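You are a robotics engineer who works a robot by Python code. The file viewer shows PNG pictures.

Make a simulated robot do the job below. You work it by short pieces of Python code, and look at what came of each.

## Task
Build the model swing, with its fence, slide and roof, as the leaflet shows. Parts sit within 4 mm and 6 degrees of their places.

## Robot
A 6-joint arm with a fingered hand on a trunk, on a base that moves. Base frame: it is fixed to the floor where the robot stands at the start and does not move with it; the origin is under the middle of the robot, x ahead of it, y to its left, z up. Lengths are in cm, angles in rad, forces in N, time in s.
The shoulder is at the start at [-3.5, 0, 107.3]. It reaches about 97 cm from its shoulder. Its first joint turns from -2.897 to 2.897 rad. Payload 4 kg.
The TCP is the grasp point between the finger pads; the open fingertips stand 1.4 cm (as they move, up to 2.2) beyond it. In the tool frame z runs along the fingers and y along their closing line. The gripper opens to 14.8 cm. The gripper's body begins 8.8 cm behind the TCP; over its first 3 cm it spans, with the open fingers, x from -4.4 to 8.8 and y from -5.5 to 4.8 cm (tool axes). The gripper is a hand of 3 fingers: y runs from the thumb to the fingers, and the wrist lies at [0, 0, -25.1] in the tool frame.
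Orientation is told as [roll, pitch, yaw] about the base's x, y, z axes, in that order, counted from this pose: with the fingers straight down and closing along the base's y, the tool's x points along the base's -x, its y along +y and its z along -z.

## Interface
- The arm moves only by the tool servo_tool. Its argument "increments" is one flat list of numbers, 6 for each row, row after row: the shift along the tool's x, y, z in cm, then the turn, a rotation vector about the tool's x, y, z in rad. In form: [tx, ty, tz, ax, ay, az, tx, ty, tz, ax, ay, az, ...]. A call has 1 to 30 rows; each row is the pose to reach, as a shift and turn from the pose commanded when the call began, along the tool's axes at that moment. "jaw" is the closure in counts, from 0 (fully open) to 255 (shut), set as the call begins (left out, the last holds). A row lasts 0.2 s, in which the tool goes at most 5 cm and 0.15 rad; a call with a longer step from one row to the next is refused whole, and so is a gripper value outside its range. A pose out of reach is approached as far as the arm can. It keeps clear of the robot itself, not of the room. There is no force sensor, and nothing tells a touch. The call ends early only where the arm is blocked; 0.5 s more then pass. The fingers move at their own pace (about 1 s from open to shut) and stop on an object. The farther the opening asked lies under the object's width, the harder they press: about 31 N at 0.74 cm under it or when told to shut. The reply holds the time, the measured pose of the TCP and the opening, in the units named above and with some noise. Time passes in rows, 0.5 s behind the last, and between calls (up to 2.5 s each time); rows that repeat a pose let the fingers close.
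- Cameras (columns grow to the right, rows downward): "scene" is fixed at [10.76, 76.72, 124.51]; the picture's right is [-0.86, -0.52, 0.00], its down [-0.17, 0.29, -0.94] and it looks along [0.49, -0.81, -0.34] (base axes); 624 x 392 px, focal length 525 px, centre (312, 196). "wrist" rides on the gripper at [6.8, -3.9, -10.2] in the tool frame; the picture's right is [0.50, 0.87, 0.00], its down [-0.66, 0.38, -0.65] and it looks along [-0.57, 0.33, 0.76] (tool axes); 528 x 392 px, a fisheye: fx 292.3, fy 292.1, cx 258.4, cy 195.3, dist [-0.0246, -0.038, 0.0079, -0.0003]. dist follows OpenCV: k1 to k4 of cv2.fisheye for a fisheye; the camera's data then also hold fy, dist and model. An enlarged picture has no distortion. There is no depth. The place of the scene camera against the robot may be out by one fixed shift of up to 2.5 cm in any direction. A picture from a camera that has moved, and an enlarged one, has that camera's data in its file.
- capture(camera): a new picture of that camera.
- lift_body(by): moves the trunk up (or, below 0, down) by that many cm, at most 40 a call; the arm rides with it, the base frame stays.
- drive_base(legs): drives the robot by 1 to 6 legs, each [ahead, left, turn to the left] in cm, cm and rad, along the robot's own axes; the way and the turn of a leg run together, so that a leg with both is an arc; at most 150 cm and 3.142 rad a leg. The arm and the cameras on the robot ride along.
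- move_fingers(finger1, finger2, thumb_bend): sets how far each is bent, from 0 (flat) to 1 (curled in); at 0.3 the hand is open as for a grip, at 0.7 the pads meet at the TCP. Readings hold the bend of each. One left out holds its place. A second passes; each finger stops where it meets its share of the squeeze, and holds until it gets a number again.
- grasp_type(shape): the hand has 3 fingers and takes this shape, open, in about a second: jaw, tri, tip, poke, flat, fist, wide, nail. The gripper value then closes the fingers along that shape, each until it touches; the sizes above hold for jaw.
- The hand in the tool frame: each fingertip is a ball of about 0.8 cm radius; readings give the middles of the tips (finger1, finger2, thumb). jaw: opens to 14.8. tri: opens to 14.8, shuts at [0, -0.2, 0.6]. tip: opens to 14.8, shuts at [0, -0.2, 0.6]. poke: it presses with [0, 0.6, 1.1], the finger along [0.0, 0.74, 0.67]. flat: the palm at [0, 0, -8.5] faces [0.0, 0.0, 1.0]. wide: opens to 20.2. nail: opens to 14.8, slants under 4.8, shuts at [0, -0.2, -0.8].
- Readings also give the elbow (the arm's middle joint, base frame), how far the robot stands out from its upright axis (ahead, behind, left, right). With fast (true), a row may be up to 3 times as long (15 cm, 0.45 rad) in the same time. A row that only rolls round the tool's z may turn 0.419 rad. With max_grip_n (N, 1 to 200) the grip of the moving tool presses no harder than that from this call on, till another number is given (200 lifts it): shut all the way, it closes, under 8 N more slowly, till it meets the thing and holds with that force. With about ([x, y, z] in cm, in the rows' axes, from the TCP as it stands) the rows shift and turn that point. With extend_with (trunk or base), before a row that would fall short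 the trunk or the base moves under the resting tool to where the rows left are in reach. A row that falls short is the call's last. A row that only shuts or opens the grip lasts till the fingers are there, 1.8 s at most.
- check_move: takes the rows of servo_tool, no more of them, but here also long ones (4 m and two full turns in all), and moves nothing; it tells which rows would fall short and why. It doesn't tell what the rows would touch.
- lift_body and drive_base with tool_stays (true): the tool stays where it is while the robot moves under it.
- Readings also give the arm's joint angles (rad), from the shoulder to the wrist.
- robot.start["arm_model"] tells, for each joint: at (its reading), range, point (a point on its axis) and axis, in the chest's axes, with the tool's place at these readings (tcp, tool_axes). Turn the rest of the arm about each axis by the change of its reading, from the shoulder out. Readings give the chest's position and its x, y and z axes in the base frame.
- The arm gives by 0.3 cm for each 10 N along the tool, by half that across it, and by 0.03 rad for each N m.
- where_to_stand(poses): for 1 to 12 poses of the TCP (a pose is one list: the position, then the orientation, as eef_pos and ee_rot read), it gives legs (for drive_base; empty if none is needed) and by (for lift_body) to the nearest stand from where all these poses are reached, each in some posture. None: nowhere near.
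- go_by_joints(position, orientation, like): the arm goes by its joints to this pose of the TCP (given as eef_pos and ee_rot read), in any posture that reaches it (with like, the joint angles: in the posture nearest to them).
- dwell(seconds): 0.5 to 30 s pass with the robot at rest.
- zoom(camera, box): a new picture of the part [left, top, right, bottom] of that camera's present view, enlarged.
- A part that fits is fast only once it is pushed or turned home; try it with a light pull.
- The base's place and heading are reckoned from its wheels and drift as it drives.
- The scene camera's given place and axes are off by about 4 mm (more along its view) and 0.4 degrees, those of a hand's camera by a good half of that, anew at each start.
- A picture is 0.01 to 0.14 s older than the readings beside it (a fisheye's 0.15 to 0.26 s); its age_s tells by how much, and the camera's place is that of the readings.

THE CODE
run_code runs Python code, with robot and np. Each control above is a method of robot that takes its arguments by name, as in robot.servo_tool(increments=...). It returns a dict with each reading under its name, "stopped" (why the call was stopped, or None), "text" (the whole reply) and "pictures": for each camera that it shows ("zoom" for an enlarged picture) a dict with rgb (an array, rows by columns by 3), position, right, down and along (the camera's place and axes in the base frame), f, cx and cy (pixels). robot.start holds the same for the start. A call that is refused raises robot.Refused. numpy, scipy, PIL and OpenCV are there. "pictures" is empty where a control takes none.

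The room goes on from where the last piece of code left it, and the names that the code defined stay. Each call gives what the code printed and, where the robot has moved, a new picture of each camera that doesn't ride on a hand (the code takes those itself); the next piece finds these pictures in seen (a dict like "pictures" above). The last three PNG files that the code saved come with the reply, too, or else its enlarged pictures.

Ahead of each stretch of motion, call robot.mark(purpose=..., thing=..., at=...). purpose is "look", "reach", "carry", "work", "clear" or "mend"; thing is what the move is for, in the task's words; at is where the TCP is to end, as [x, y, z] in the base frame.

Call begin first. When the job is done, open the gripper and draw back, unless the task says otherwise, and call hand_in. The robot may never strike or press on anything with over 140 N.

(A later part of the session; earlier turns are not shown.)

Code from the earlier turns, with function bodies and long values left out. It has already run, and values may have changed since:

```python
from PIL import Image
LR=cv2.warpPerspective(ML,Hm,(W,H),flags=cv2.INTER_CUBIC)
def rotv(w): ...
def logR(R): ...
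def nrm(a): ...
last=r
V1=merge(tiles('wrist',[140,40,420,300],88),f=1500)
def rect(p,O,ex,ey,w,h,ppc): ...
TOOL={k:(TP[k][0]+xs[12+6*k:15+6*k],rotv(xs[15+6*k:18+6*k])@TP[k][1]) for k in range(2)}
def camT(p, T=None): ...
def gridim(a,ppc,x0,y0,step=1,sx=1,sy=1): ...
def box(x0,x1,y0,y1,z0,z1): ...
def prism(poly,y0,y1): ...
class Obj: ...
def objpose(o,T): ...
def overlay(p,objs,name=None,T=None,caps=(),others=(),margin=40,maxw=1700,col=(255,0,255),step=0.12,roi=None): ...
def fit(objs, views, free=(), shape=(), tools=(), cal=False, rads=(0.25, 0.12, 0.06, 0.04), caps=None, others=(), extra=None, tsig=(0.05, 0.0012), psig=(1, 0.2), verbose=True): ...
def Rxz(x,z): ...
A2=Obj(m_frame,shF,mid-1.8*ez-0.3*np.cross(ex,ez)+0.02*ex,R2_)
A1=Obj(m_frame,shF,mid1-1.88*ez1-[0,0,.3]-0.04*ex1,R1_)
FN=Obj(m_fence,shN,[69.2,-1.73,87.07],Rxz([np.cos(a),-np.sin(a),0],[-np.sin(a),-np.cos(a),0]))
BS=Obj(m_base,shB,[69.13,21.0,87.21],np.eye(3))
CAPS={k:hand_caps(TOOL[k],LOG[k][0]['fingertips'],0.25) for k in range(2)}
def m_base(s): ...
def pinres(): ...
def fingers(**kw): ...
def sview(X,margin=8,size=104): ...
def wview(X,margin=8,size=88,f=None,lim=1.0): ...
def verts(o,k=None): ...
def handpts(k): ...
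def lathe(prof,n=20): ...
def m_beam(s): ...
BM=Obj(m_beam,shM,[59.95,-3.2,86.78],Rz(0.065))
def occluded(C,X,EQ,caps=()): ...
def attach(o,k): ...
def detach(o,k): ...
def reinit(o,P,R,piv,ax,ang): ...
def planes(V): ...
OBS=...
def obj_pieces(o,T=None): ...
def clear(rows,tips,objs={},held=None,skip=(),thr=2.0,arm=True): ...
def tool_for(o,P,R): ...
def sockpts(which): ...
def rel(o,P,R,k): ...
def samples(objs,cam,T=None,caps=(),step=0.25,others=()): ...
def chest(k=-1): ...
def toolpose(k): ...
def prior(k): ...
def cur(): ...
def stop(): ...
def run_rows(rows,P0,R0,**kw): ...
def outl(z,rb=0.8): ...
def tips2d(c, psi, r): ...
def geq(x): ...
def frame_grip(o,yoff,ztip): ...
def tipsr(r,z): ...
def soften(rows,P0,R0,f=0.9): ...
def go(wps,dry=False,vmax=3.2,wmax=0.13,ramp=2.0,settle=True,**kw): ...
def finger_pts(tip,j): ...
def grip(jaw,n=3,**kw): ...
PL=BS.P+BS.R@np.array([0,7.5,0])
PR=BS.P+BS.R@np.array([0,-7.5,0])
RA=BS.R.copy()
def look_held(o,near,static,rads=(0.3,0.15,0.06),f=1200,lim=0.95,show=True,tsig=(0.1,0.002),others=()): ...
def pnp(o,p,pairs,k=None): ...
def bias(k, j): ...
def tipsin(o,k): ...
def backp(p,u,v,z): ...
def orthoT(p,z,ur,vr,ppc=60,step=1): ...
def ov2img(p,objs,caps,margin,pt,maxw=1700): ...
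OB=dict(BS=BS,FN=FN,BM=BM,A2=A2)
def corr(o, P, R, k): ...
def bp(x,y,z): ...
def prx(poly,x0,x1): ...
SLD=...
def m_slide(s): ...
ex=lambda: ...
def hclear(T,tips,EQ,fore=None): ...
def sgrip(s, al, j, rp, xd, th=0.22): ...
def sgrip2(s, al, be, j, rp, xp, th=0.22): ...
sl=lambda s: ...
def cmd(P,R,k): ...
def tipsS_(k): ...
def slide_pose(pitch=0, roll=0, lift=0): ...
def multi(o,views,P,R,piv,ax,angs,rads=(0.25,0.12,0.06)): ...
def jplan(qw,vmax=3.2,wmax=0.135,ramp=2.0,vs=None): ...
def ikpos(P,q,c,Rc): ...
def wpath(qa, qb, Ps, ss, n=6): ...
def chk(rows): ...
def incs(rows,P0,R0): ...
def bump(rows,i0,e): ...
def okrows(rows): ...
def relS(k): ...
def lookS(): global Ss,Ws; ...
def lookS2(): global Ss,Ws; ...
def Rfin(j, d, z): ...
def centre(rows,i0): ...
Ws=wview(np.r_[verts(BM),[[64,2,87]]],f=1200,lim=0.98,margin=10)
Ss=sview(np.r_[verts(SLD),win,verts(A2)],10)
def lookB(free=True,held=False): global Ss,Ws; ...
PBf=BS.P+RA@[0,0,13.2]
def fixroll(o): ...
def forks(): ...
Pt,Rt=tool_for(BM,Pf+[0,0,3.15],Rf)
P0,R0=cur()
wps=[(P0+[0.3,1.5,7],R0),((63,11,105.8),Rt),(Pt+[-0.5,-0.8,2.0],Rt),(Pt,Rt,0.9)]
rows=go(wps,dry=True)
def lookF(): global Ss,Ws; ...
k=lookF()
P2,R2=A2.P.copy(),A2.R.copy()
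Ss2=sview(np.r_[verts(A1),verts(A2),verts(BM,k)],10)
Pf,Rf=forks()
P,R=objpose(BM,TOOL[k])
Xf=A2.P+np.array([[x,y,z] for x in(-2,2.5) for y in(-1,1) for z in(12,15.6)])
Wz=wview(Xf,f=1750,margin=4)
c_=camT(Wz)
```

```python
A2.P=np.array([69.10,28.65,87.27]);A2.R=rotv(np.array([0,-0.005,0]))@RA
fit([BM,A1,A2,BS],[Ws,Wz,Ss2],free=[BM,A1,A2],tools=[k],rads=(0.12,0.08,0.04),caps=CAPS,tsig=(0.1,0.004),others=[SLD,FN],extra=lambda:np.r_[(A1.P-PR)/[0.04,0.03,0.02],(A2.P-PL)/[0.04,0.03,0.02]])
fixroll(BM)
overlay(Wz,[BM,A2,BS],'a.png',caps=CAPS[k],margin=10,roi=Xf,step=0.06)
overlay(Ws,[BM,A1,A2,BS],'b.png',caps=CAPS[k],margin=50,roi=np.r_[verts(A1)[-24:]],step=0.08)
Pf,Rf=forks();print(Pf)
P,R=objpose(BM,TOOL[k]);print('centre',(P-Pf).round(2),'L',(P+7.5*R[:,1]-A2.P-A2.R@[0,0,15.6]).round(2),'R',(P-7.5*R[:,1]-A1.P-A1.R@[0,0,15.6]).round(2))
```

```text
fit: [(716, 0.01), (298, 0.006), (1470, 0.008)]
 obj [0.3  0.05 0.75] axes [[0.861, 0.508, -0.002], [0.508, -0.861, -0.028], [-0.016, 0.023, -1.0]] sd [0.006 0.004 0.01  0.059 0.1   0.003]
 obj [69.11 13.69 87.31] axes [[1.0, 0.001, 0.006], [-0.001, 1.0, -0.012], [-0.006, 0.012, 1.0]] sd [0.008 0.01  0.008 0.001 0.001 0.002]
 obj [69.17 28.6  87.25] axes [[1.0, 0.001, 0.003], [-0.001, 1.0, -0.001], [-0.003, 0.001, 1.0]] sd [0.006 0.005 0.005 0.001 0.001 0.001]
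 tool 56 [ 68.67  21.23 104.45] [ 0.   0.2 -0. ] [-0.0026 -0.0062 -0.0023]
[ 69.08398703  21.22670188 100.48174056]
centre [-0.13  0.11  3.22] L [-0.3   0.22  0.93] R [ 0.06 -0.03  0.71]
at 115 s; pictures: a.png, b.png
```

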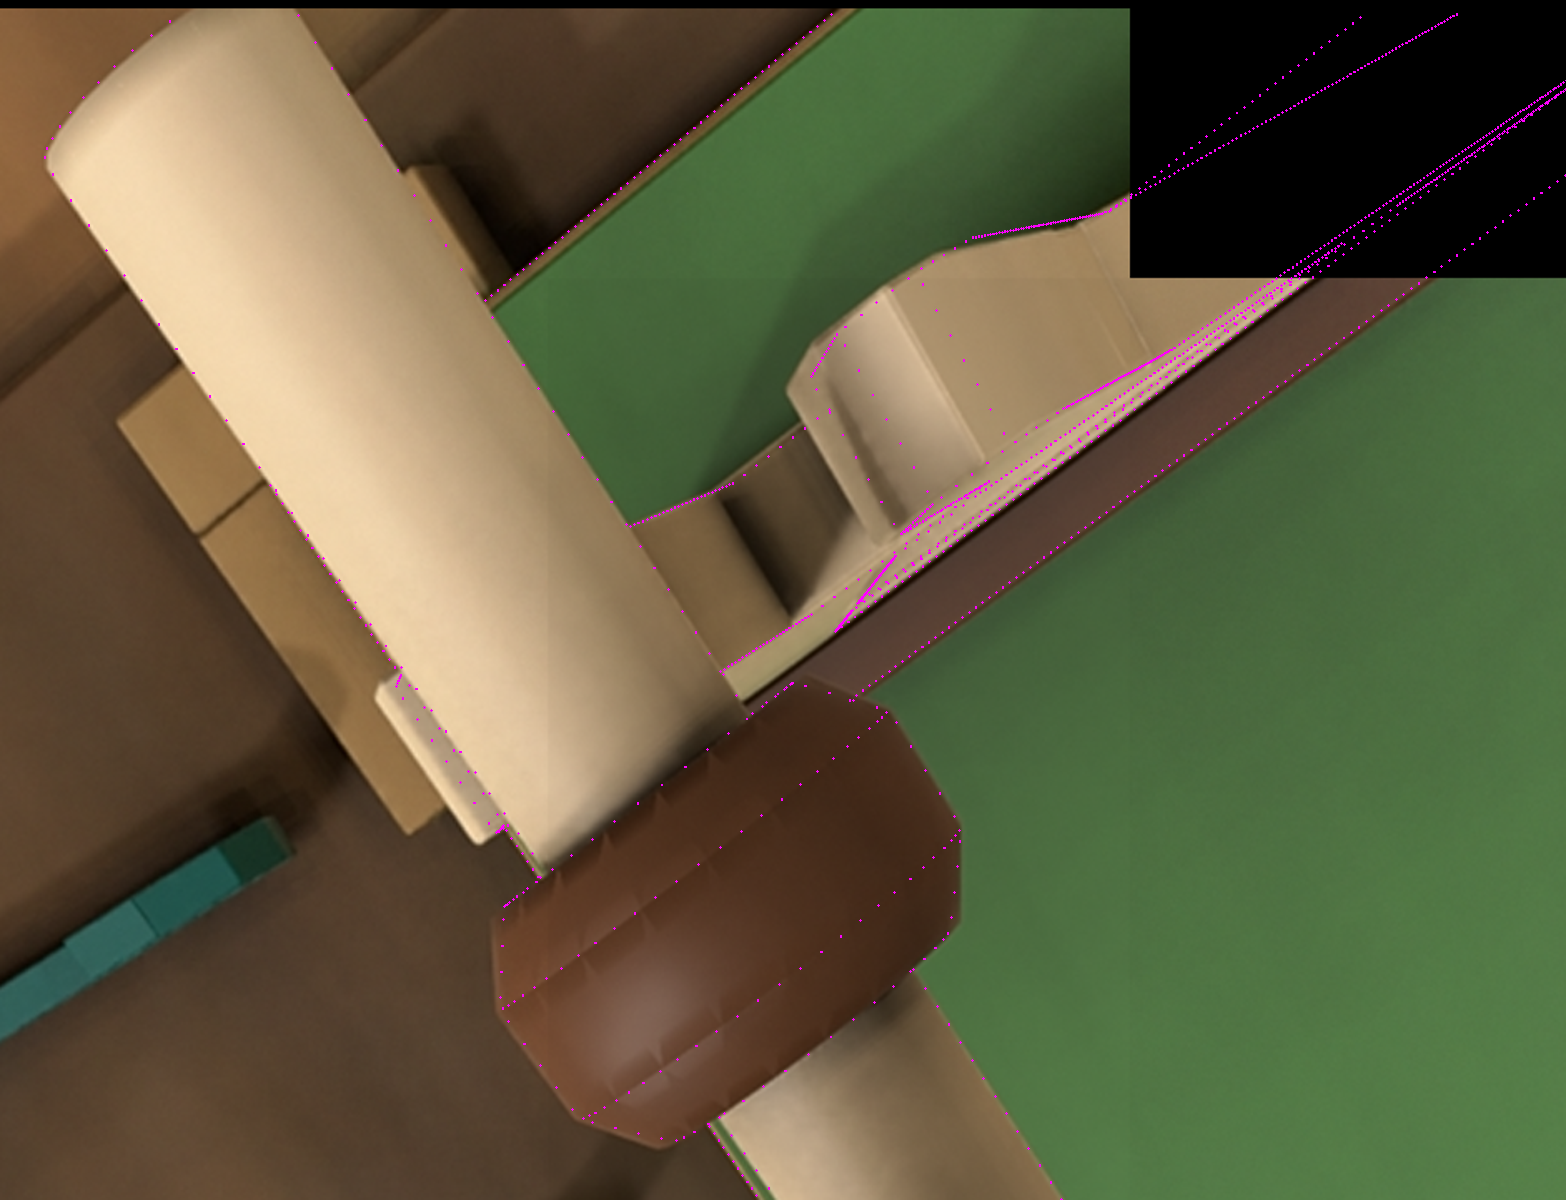

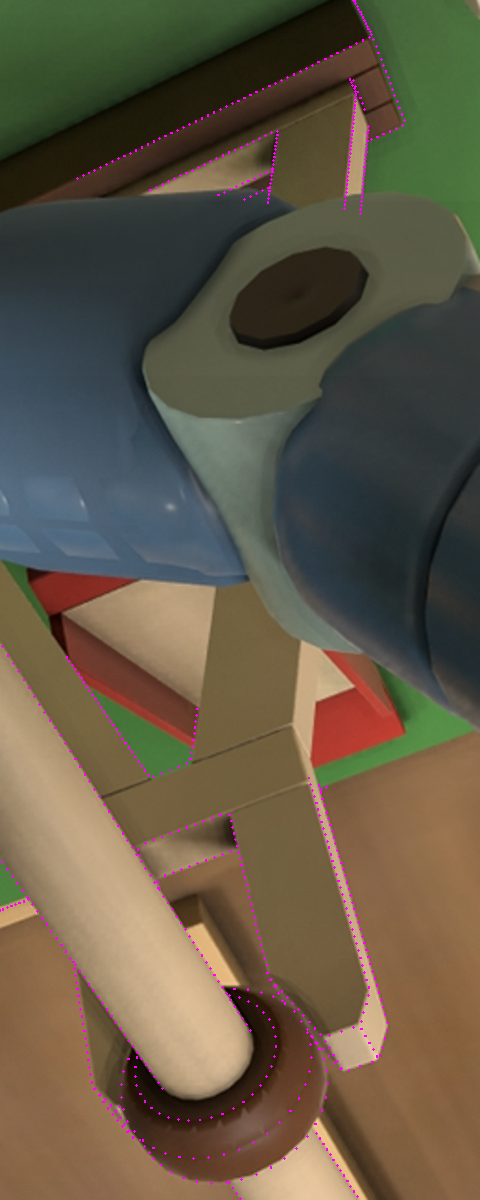

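```python
A2.P=A2.P+[-0.08,0.02,0.02]
Pf,Rf=forks();Pf[1]=21.19
Pn,Rn=corr(BM,Pf+[0,0,1.95],Rf,k);Pc,Rc=cur();print(Pn-Pc,logR(Rn@Rc.T))
go([(np.r_[Pn[:2],Pc[2]-0.4],Rn,0.25),(Pn,Rn,0.35)])
def lookF(show=True):
    global Ws,Ss,Wz
    k=stop();X=np.r_[verts(BM,k),[A1.P+[0,0,9],A2.P+[0,0,9],A1.P+[0,0,16],A2.P+[0,0,16],A1.P+[2,0,9],A1.P+[-2,0,9],A2.P+[2,0,9],A2.P+[-2,0,9]]]
    Ws=wview(X,f=1400,lim=0.98,margin=10);Ss=sview(X,10)
    fit([BM,A1,A2,BS],[Ws,(Ss,[BM,A1,A2])],free=[BM,A1,A2],tools=[k],rads=(0.2,0.1,0.05),caps=CAPS,tsig=(0.1,0.004),others=[SLD,FN],extra=lambda:np.r_[(A1.P-PR)/[0.03,0.02,0.01],(A2.P-PL)/[0.03,0.02,0.01]])
    if BM.hand: fixroll(BM)
    overlay(Ss,[BM,A1,A2],'b.png',caps=CAPS[k],margin=60,roi=X);overlay(Ws,[BM,A1,A2],'a.png',caps=CAPS[k],margin=100)
    P,R=objpose(BM,TOOL[k]);print('centre',(P-PBf).round(2),'L',(P+7.5*R[:,1]-A2.P-A2.R@[0,0,13.2]).round(2),'R',(P-7.5*R[:,1]-A1.P-A1.R@[0,0,13.2]).round(2))
    return k
k=lookF()
```

```text
[ 0.09197124 -0.13001086 -1.25375314] [-0.01360363  0.00525445 -0.01858249]
rows 8 ikerr 0.00 margins [2.38 1.33 0.73 2.76 0.5  1.48] max dq [0.   0.01 0.02 0.01 0.01 0.01] qend [-0.48  0.73  0.    0.8  -0.11  1.48  1.52]
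t 116.6 at [ 68.8   20.93 103.23] err [ 0.04 -0.16  0.03] [0.005 0.007 0.003] w 1.78 bend [0.66, 0.69, 0.65] chest z 107.79
fit: [(721, 0.007), (687, 0.008)]
 obj [0.3  0.05 0.75] axes [[0.861, 0.509, 0.016], [0.509, -0.86, -0.031], [-0.002, 0.035, -0.999]] sd [0.005 0.005 0.009 0.059 0.099 0.003]
 obj [69.13 13.67 87.29] axes [[1.0, 0.003, 0.004], [-0.003, 1.0, -0.01], [-0.004, 0.01, 1.0]] sd [0.007 0.01  0.006 0.001 0.001 0.002]
 obj [69.13 28.61 87.27] axes [[1.0, -0.001, 0.002], [0.001, 1.0, -0.001], [-0.002, 0.001, 1.0]] sd [0.009 0.007 0.007 0.001 0.001 0.002]
 tool 57 [ 68.75  21.   103.19] [-0.05  0.07 -0.04] [-0.0028 -0.0039 -0.0032]
centre [-0.03 -0.06  1.96] L [-0.06 -0.04  1.98] R [-0.06 -0.21  1.93]
at 117 s; pictures: scene, b.png, a.png
```

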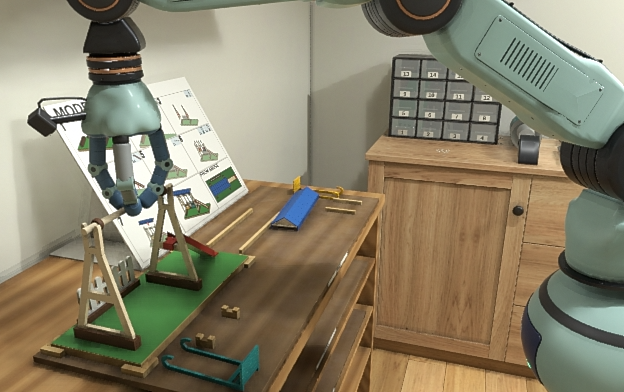

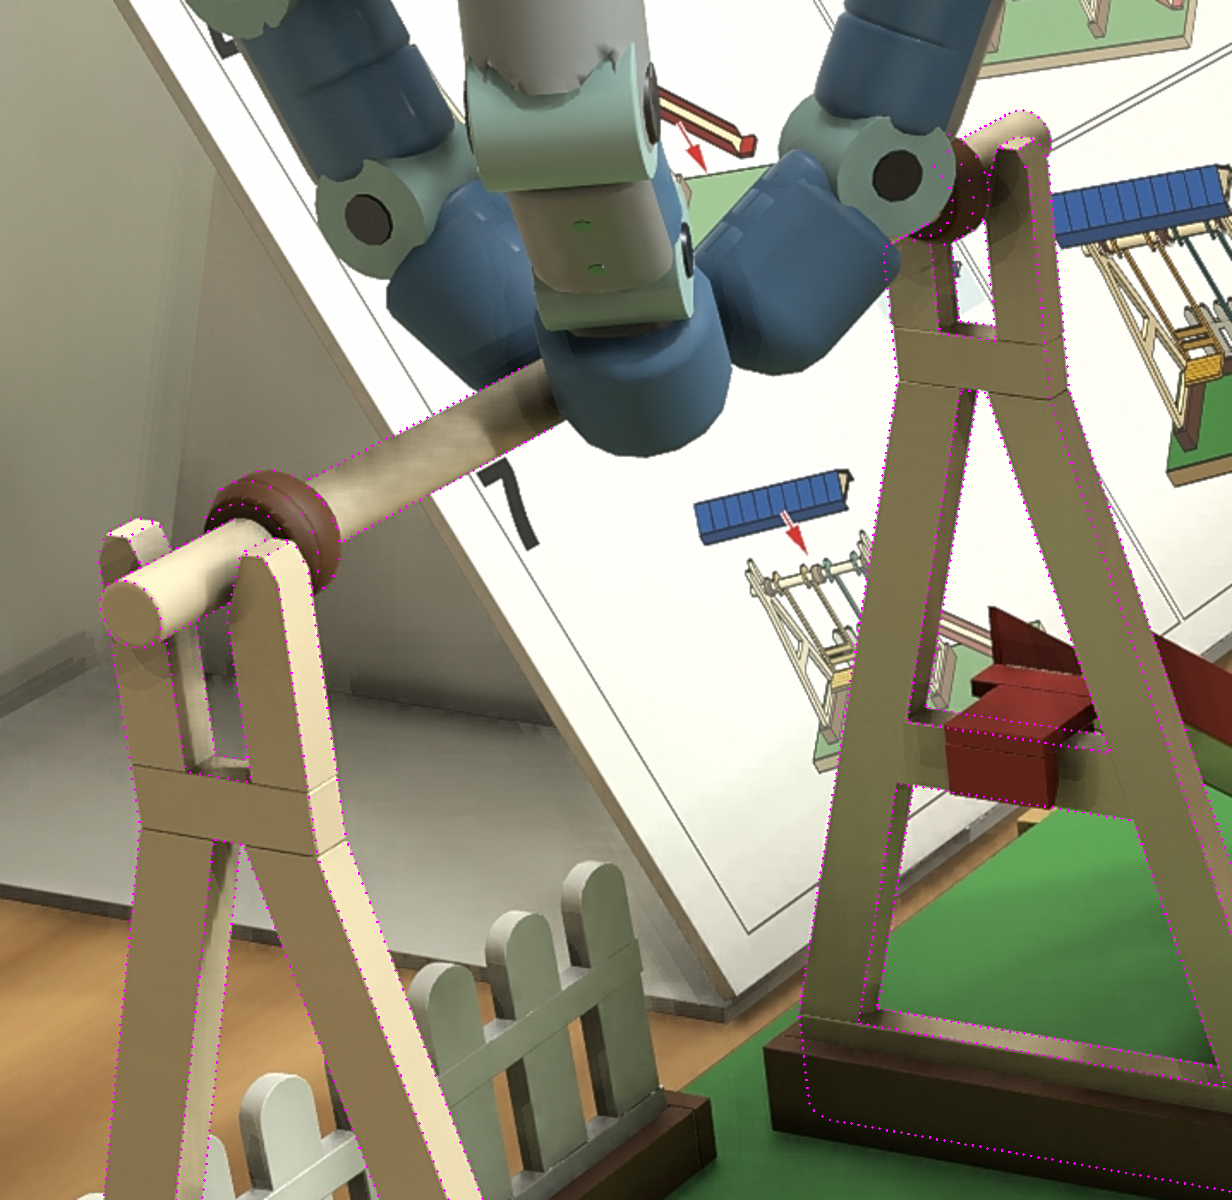

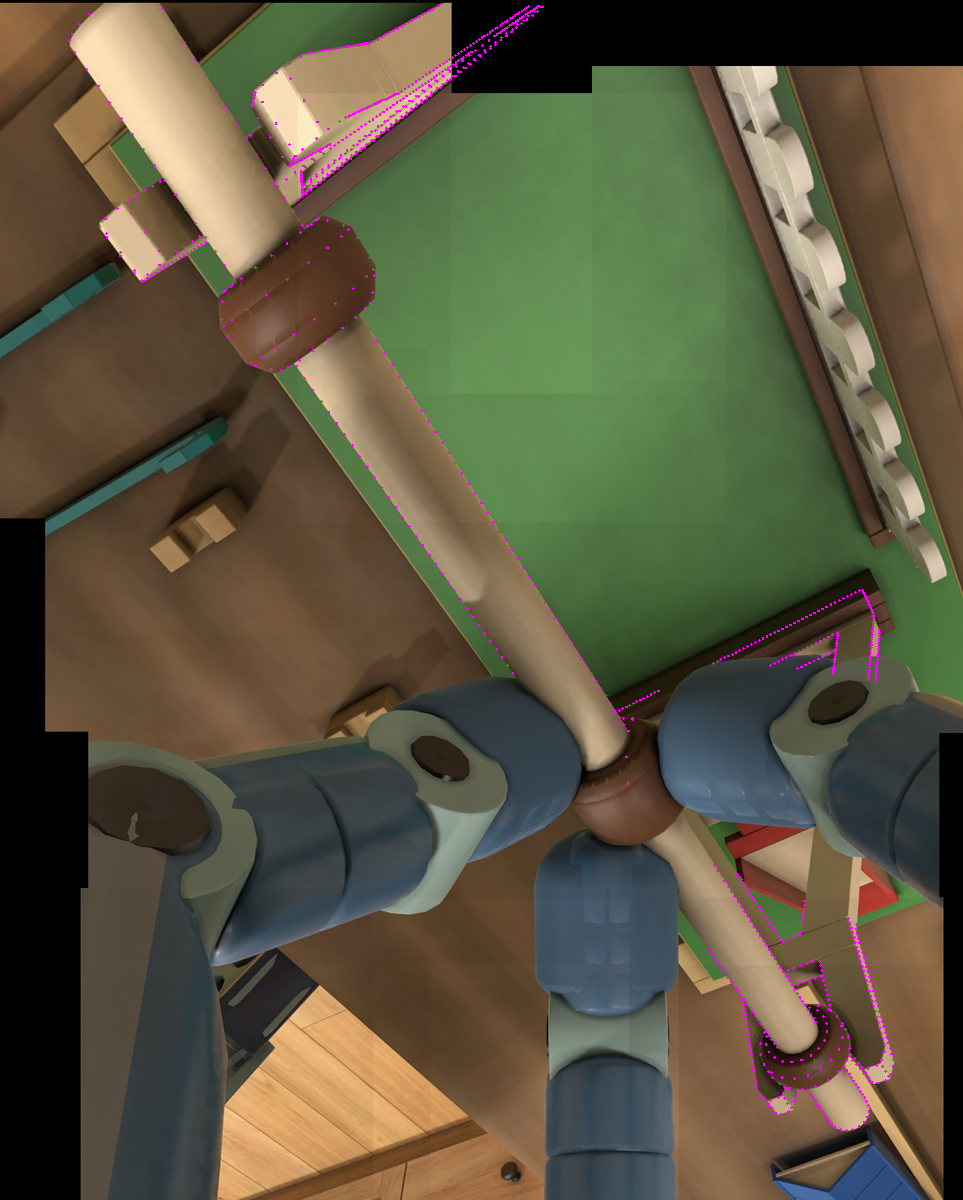

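```python
Pc,Rc=cur()
go([(Pc+[0.05,0.07,-0.3],Rc,0.3),(Pc+[0.05,0.07,-1.9],Rc,0.45)])
k=lookF()
```

```text
rows 8 ikerr 0.00 margins [2.38 1.32 0.75 2.76 0.52 1.48] max dq [0.   0.   0.01 0.   0.01 0.01] qend [-0.48  0.73  0.    0.84 -0.1   1.43  1.53]
t 118.5 at [ 68.8   21.03 101.35] err [-0.   -0.04  0.06] [0.003 0.004 0.003] w 1.74 bend [0.66, 0.69, 0.65] chest z 107.79
fit: [(718, 0.009), (641, 0.008)]
 obj [0.28 0.06 0.77] axes [[0.854, 0.52, 0.019], [0.52, -0.853, -0.034], [-0.001, 0.039, -0.999]] sd [0.005 0.005 0.011 0.054 0.089 0.003]
 obj [69.1  13.64 87.29] axes [[1.0, 0.004, 0.011], [-0.004, 1.0, -0.015], [-0.012, 0.015, 1.0]] sd [0.009 0.012 0.007 0.001 0.001 0.002]
 obj [69.13 28.62 87.27] axes [[1.0, 0.002, 0.003], [-0.002, 1.0, 0.001], [-0.003, -0.001, 1.0]] sd [0.013 0.007 0.007 0.001 0.001 0.002]
 tool 58 [ 68.75  21.11 101.34] [-0.05  0.08 -0.01] [-0.0011 -0.011  -0.0005]
centre [-0.04  0.03  0.1 ] L [0.03 0.07 0.16] R [-0.02 -0.16  0.03]
at 119 s; pictures: scene, b.png, a.png
```

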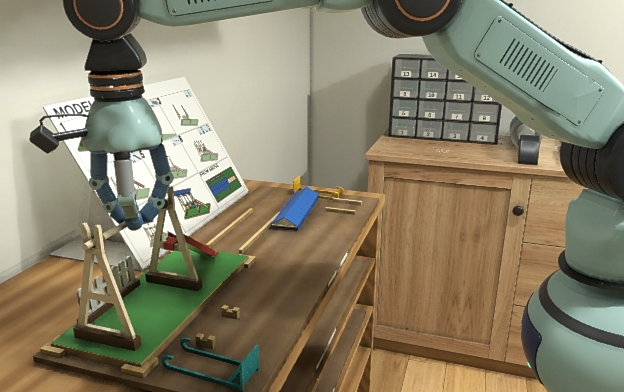

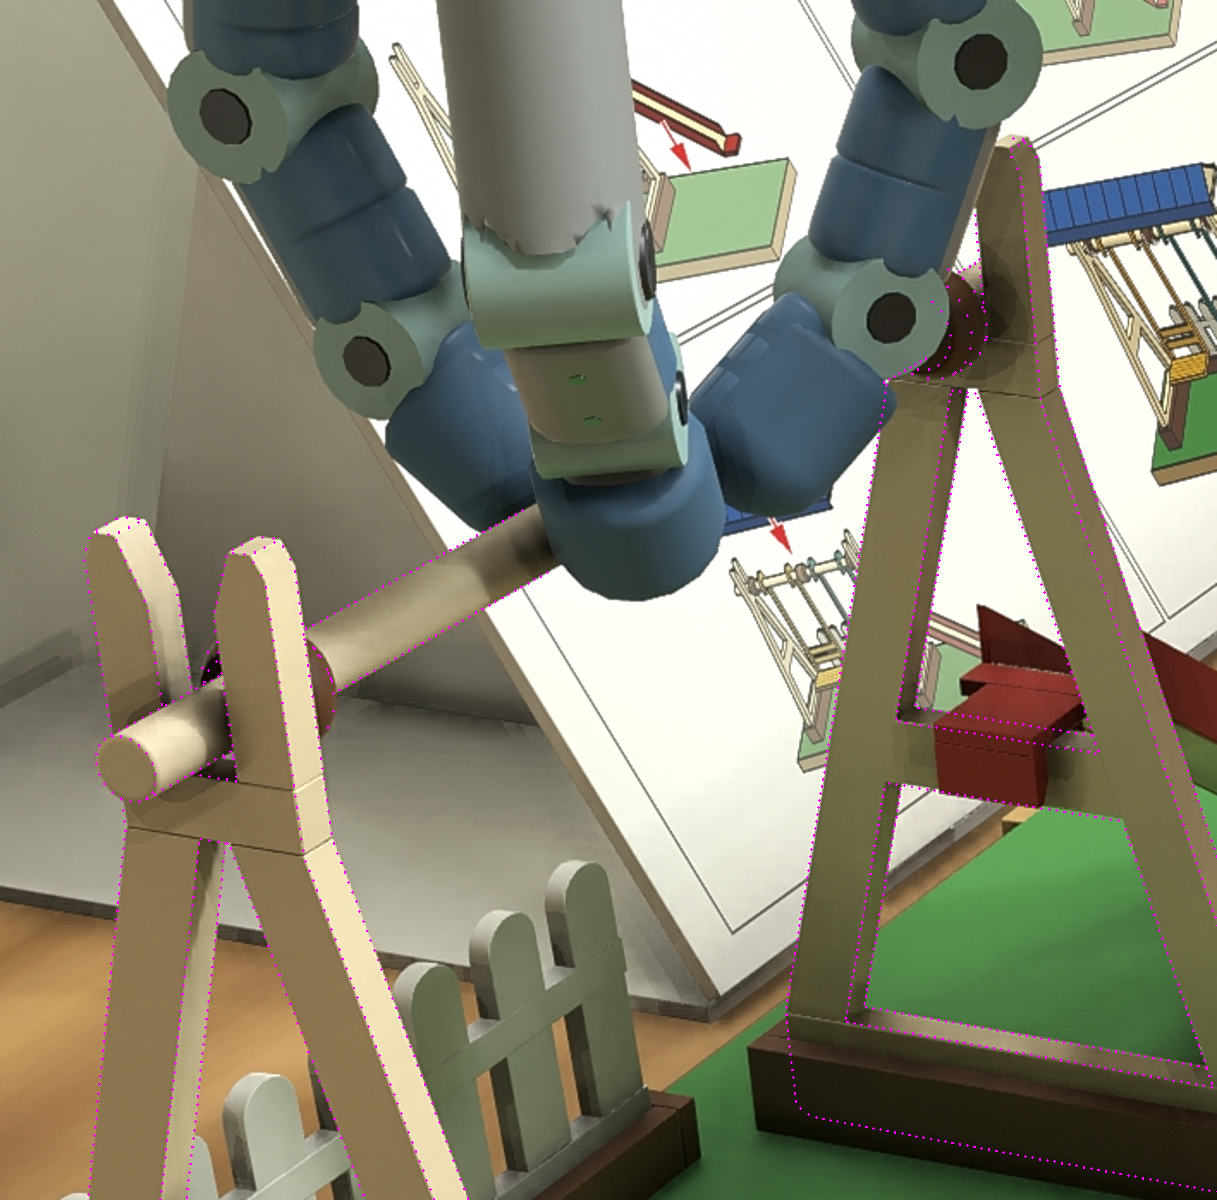

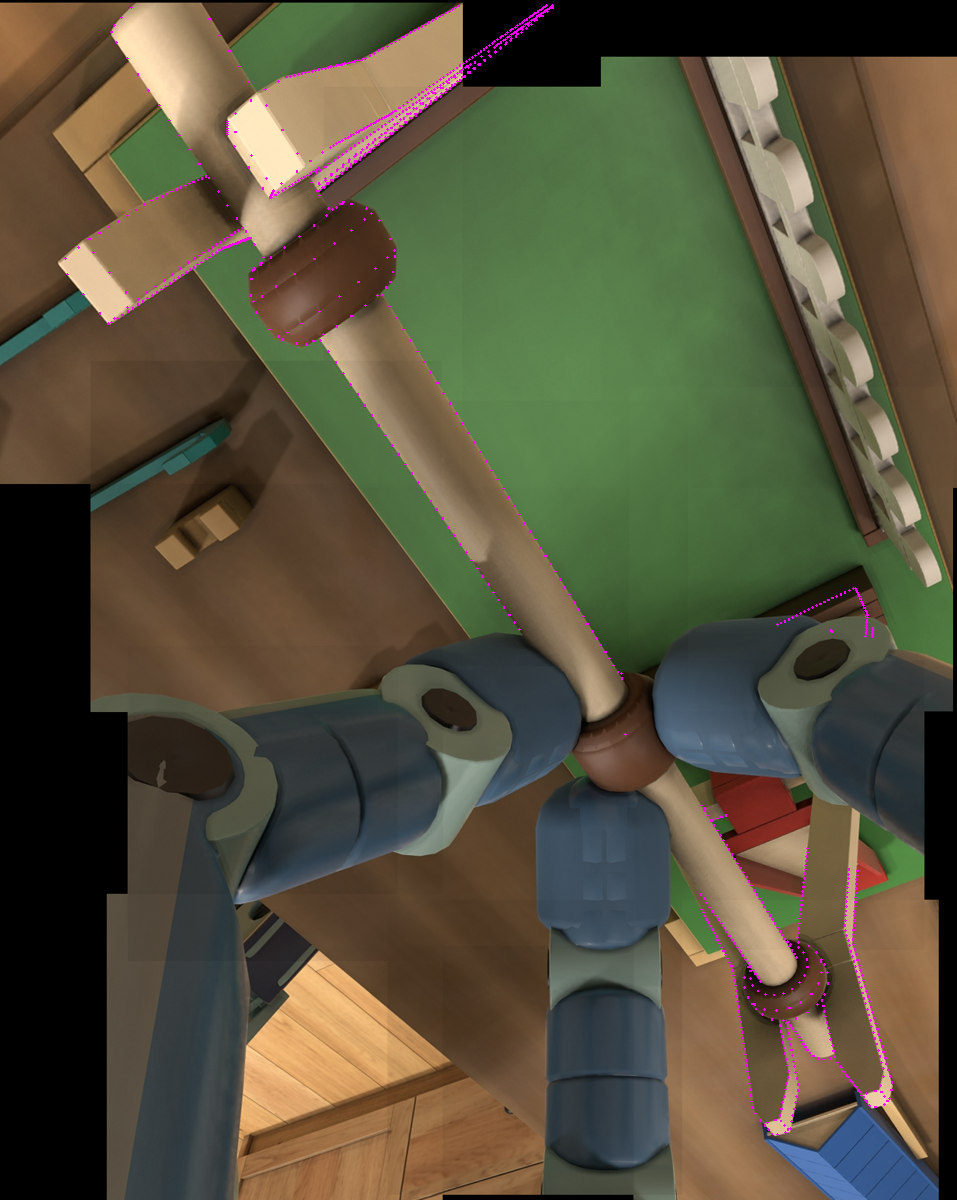

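```python
X=np.concatenate(OBS['teal'])
St=sview(X,6,size=70)
im=Image.fromarray(St['rgb']);print(im.size);im.resize((1700,int(1700*im.size[1]/im.size[0]))).save('a.png')
h,w=LR.shape[:2]
Image.fromarray(LR[650:1300,2000:3000]).resize((1700,1105),Image.LANCZOS).save('b.png')
Image.fromarray(LR[1320:1940,1050:1950]).resize((1700,1171),Image.LANCZOS).save('c.png')
```

```text
(1167, 570)
at 119 s; pictures: a.png, b.png, c.png
```

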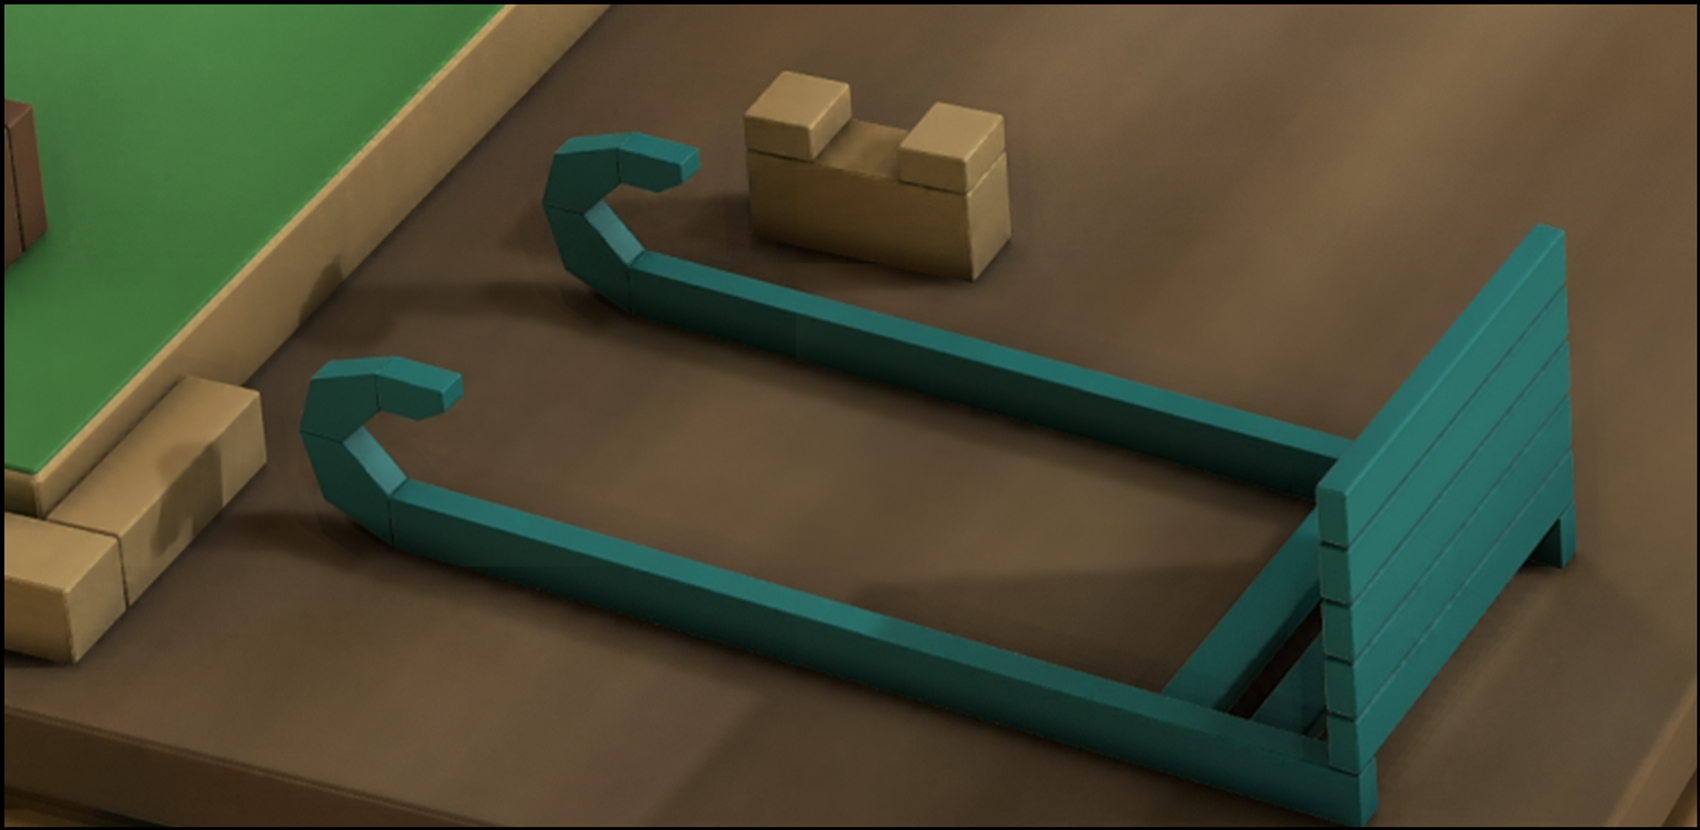

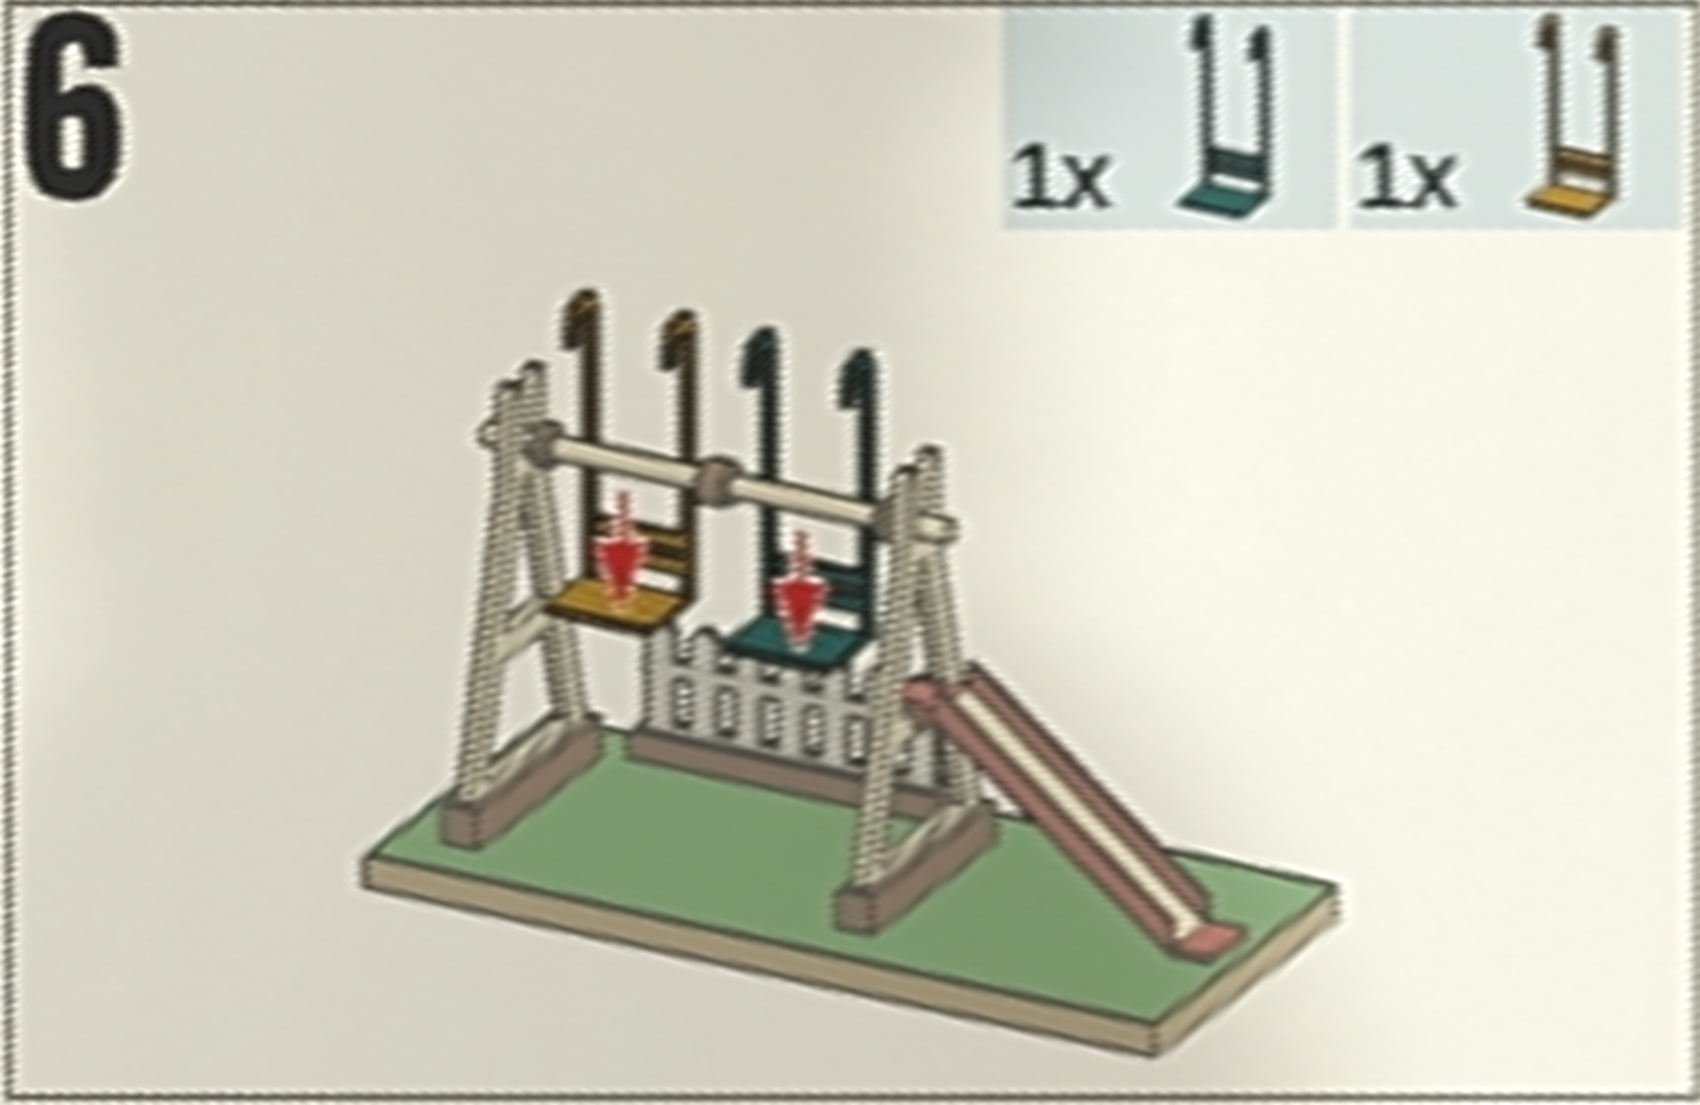

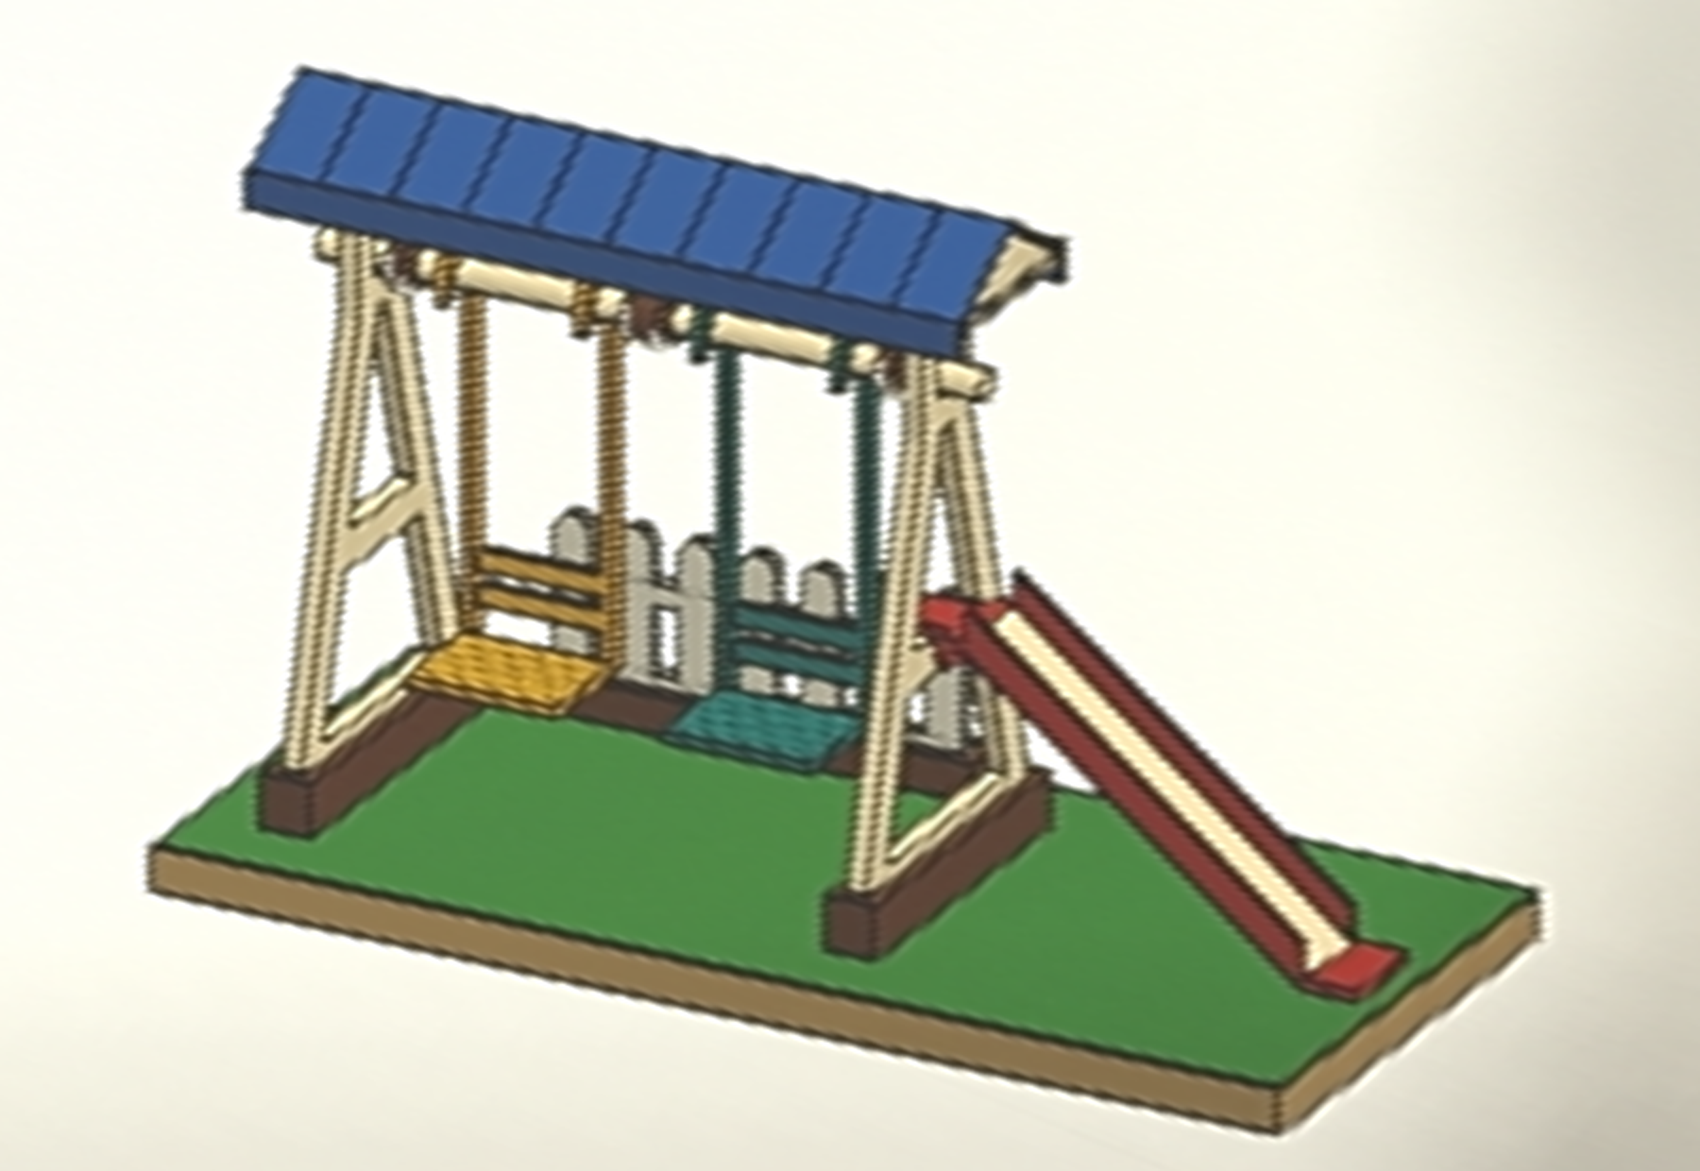

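```python
s=1167/1700
def bp(x,y,z): return backp(St,x*s-.5,y*s-.5,z)
a_=bp(393,546,86.1);b_=bp(1361,827,86.1);c1=bp(631,314,86.1);d1=bp(1576,552,86.1);print(a_,b_,c1,d1)
dS=nrm(a_-b_);print(dS,np.degrees(np.arctan2(dS[1],dS[0])),np.linalg.norm(d1-b_))
O=b_+11.5*dS+[0,0,3.5]
gridim(rect(camT(St),O,-dS,[0,0,-1],12,4,140),140,11.5,3.5,0.5,-1,-1).save('a.png')
```

```text
[59.99137751 29.69031109 86.1       ] [50.10025788 30.35105118 86.1       ] [59.74605699 26.00635523 86.1       ] [49.81416761 26.43377872 86.1       ]
[ 0.99777623 -0.06665279  0.        ] -3.8217571066723184 3.9277055918871793
at 119 s; pictures: a.png
```

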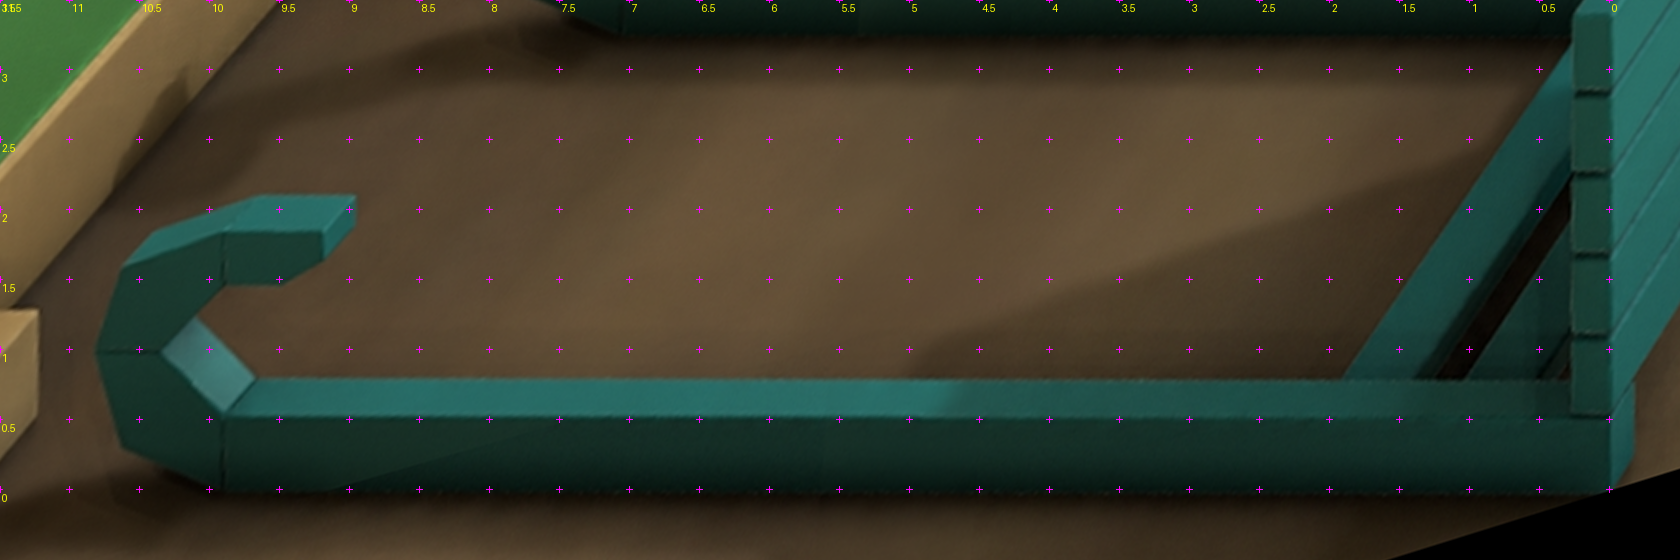

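```python
def m_swing(s):
    W=s['W'];t=s['t'];g=s['g'];xb=s['xb'];zb=s['zb'];xf=s['xf'];za=0.566;zv=za-g;o=[]
    for a,b in((-W,-W+t),(W-t,W)):
        o+=[box(g,xb,a,b,zb,zv),prism([(g,zv),(xb,zv),(s['x1'],s['z1']),(0,s['zt']),(0,za)],a,b),prism([(-g,zv),(xf,zv),(-s['x2'],s['z1']),(0,s['zt']),(0,za)],a,b),
            prism([(-g,zv),(xf,zv),(xf,s['zl']),(-g-s['cx'],s['zl']),(-g,s['zl']+s['cz'])],a,b)]
    o+=[box(s['xs'],g,-W,W,zb,zb+s['ts'])]
    for z in(s['s1'],s['s2']): o.append(box(s['xk'],xb,-W+t,W-t,zb+z,zb+z+s['sh']))
    return o
shw=dict(W=1.96,t=0.3,g=0.47,xb=0.99,zb=-9.78,xf=-0.86,x1=0.69,x2=0.63,z1=0.85,zt=1.04,zl=-0.6,cx=0.17,cz=0.3,xs=-2.43,ts=0.27,s1=1.0,s2=1.9,sh=0.55,xk=0.7)
RS=np.array([[0,0,-1],np.cross(dS,[0,0,-1]),dS]).T
TL=Obj(m_swing,shw,b_+9.78*dS+[0,0,0.99]-1.96*RS[:,1]*np.sign(RS[1,1]),RS);print(np.linalg.det(RS),RS)
exs=lambda o:(lambda:[(o.P[2]-shw['xb']-86.1)/0.005,o.R[2,1]/0.001,o.R[2,2]/0.001])
fit([TL],[St],free=[TL],shape=[(shw,n) for n in shw],rads=(0.15,0.08,0.04,0.03),extra=exs(TL))
overlay(St,[TL],'a.png',margin=30,step=0.08)
orthoT(V1,86.62,(54,68),(-36,-28),ppc=80).save('b.png')
```

```text
1.0000000000000002 [[ 0.          0.06665279  0.99777623]
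 [ 0.          0.99777623 -0.06665279]
 [-1.          0.          0.        ]]
fit: [(380, 0.002)]
 obj [59.73 27.73 87.11] axes [[0.001, -0.0, -1.0], [0.067, 0.998, -0.0], [0.998, -0.067, 0.001]] sd [0.018 0.013 0.015 0.001 0.001 0.001]
 shape {'W0': np.float64(1.989), 't1': np.float64(0.285), 'g2': np.float64(0.465), 'xb3': np.float64(1.007), 'zb4': np.float64(-9.791), 'xf5': np.float64(-0.857), 'x16': np.float64(0.693), 'x27': np.float64(0.602), 'z18': np.float64(0.843), 'zt9': np.float64(1.034), 'zl10': np.float64(-0.603), 'cx11': np.float64(0.183), 'cz12': np.float64(0.31), 'xs13': np.float64(-2.367), 'ts14': np.float64(0.288), 's115': np.float64(1.26), 's216': np.float64(1.947), 'sh17': np.float64(0.529), 'xk18': np.float64(0.994)}
at 119 s; pictures: a.png, b.png
```

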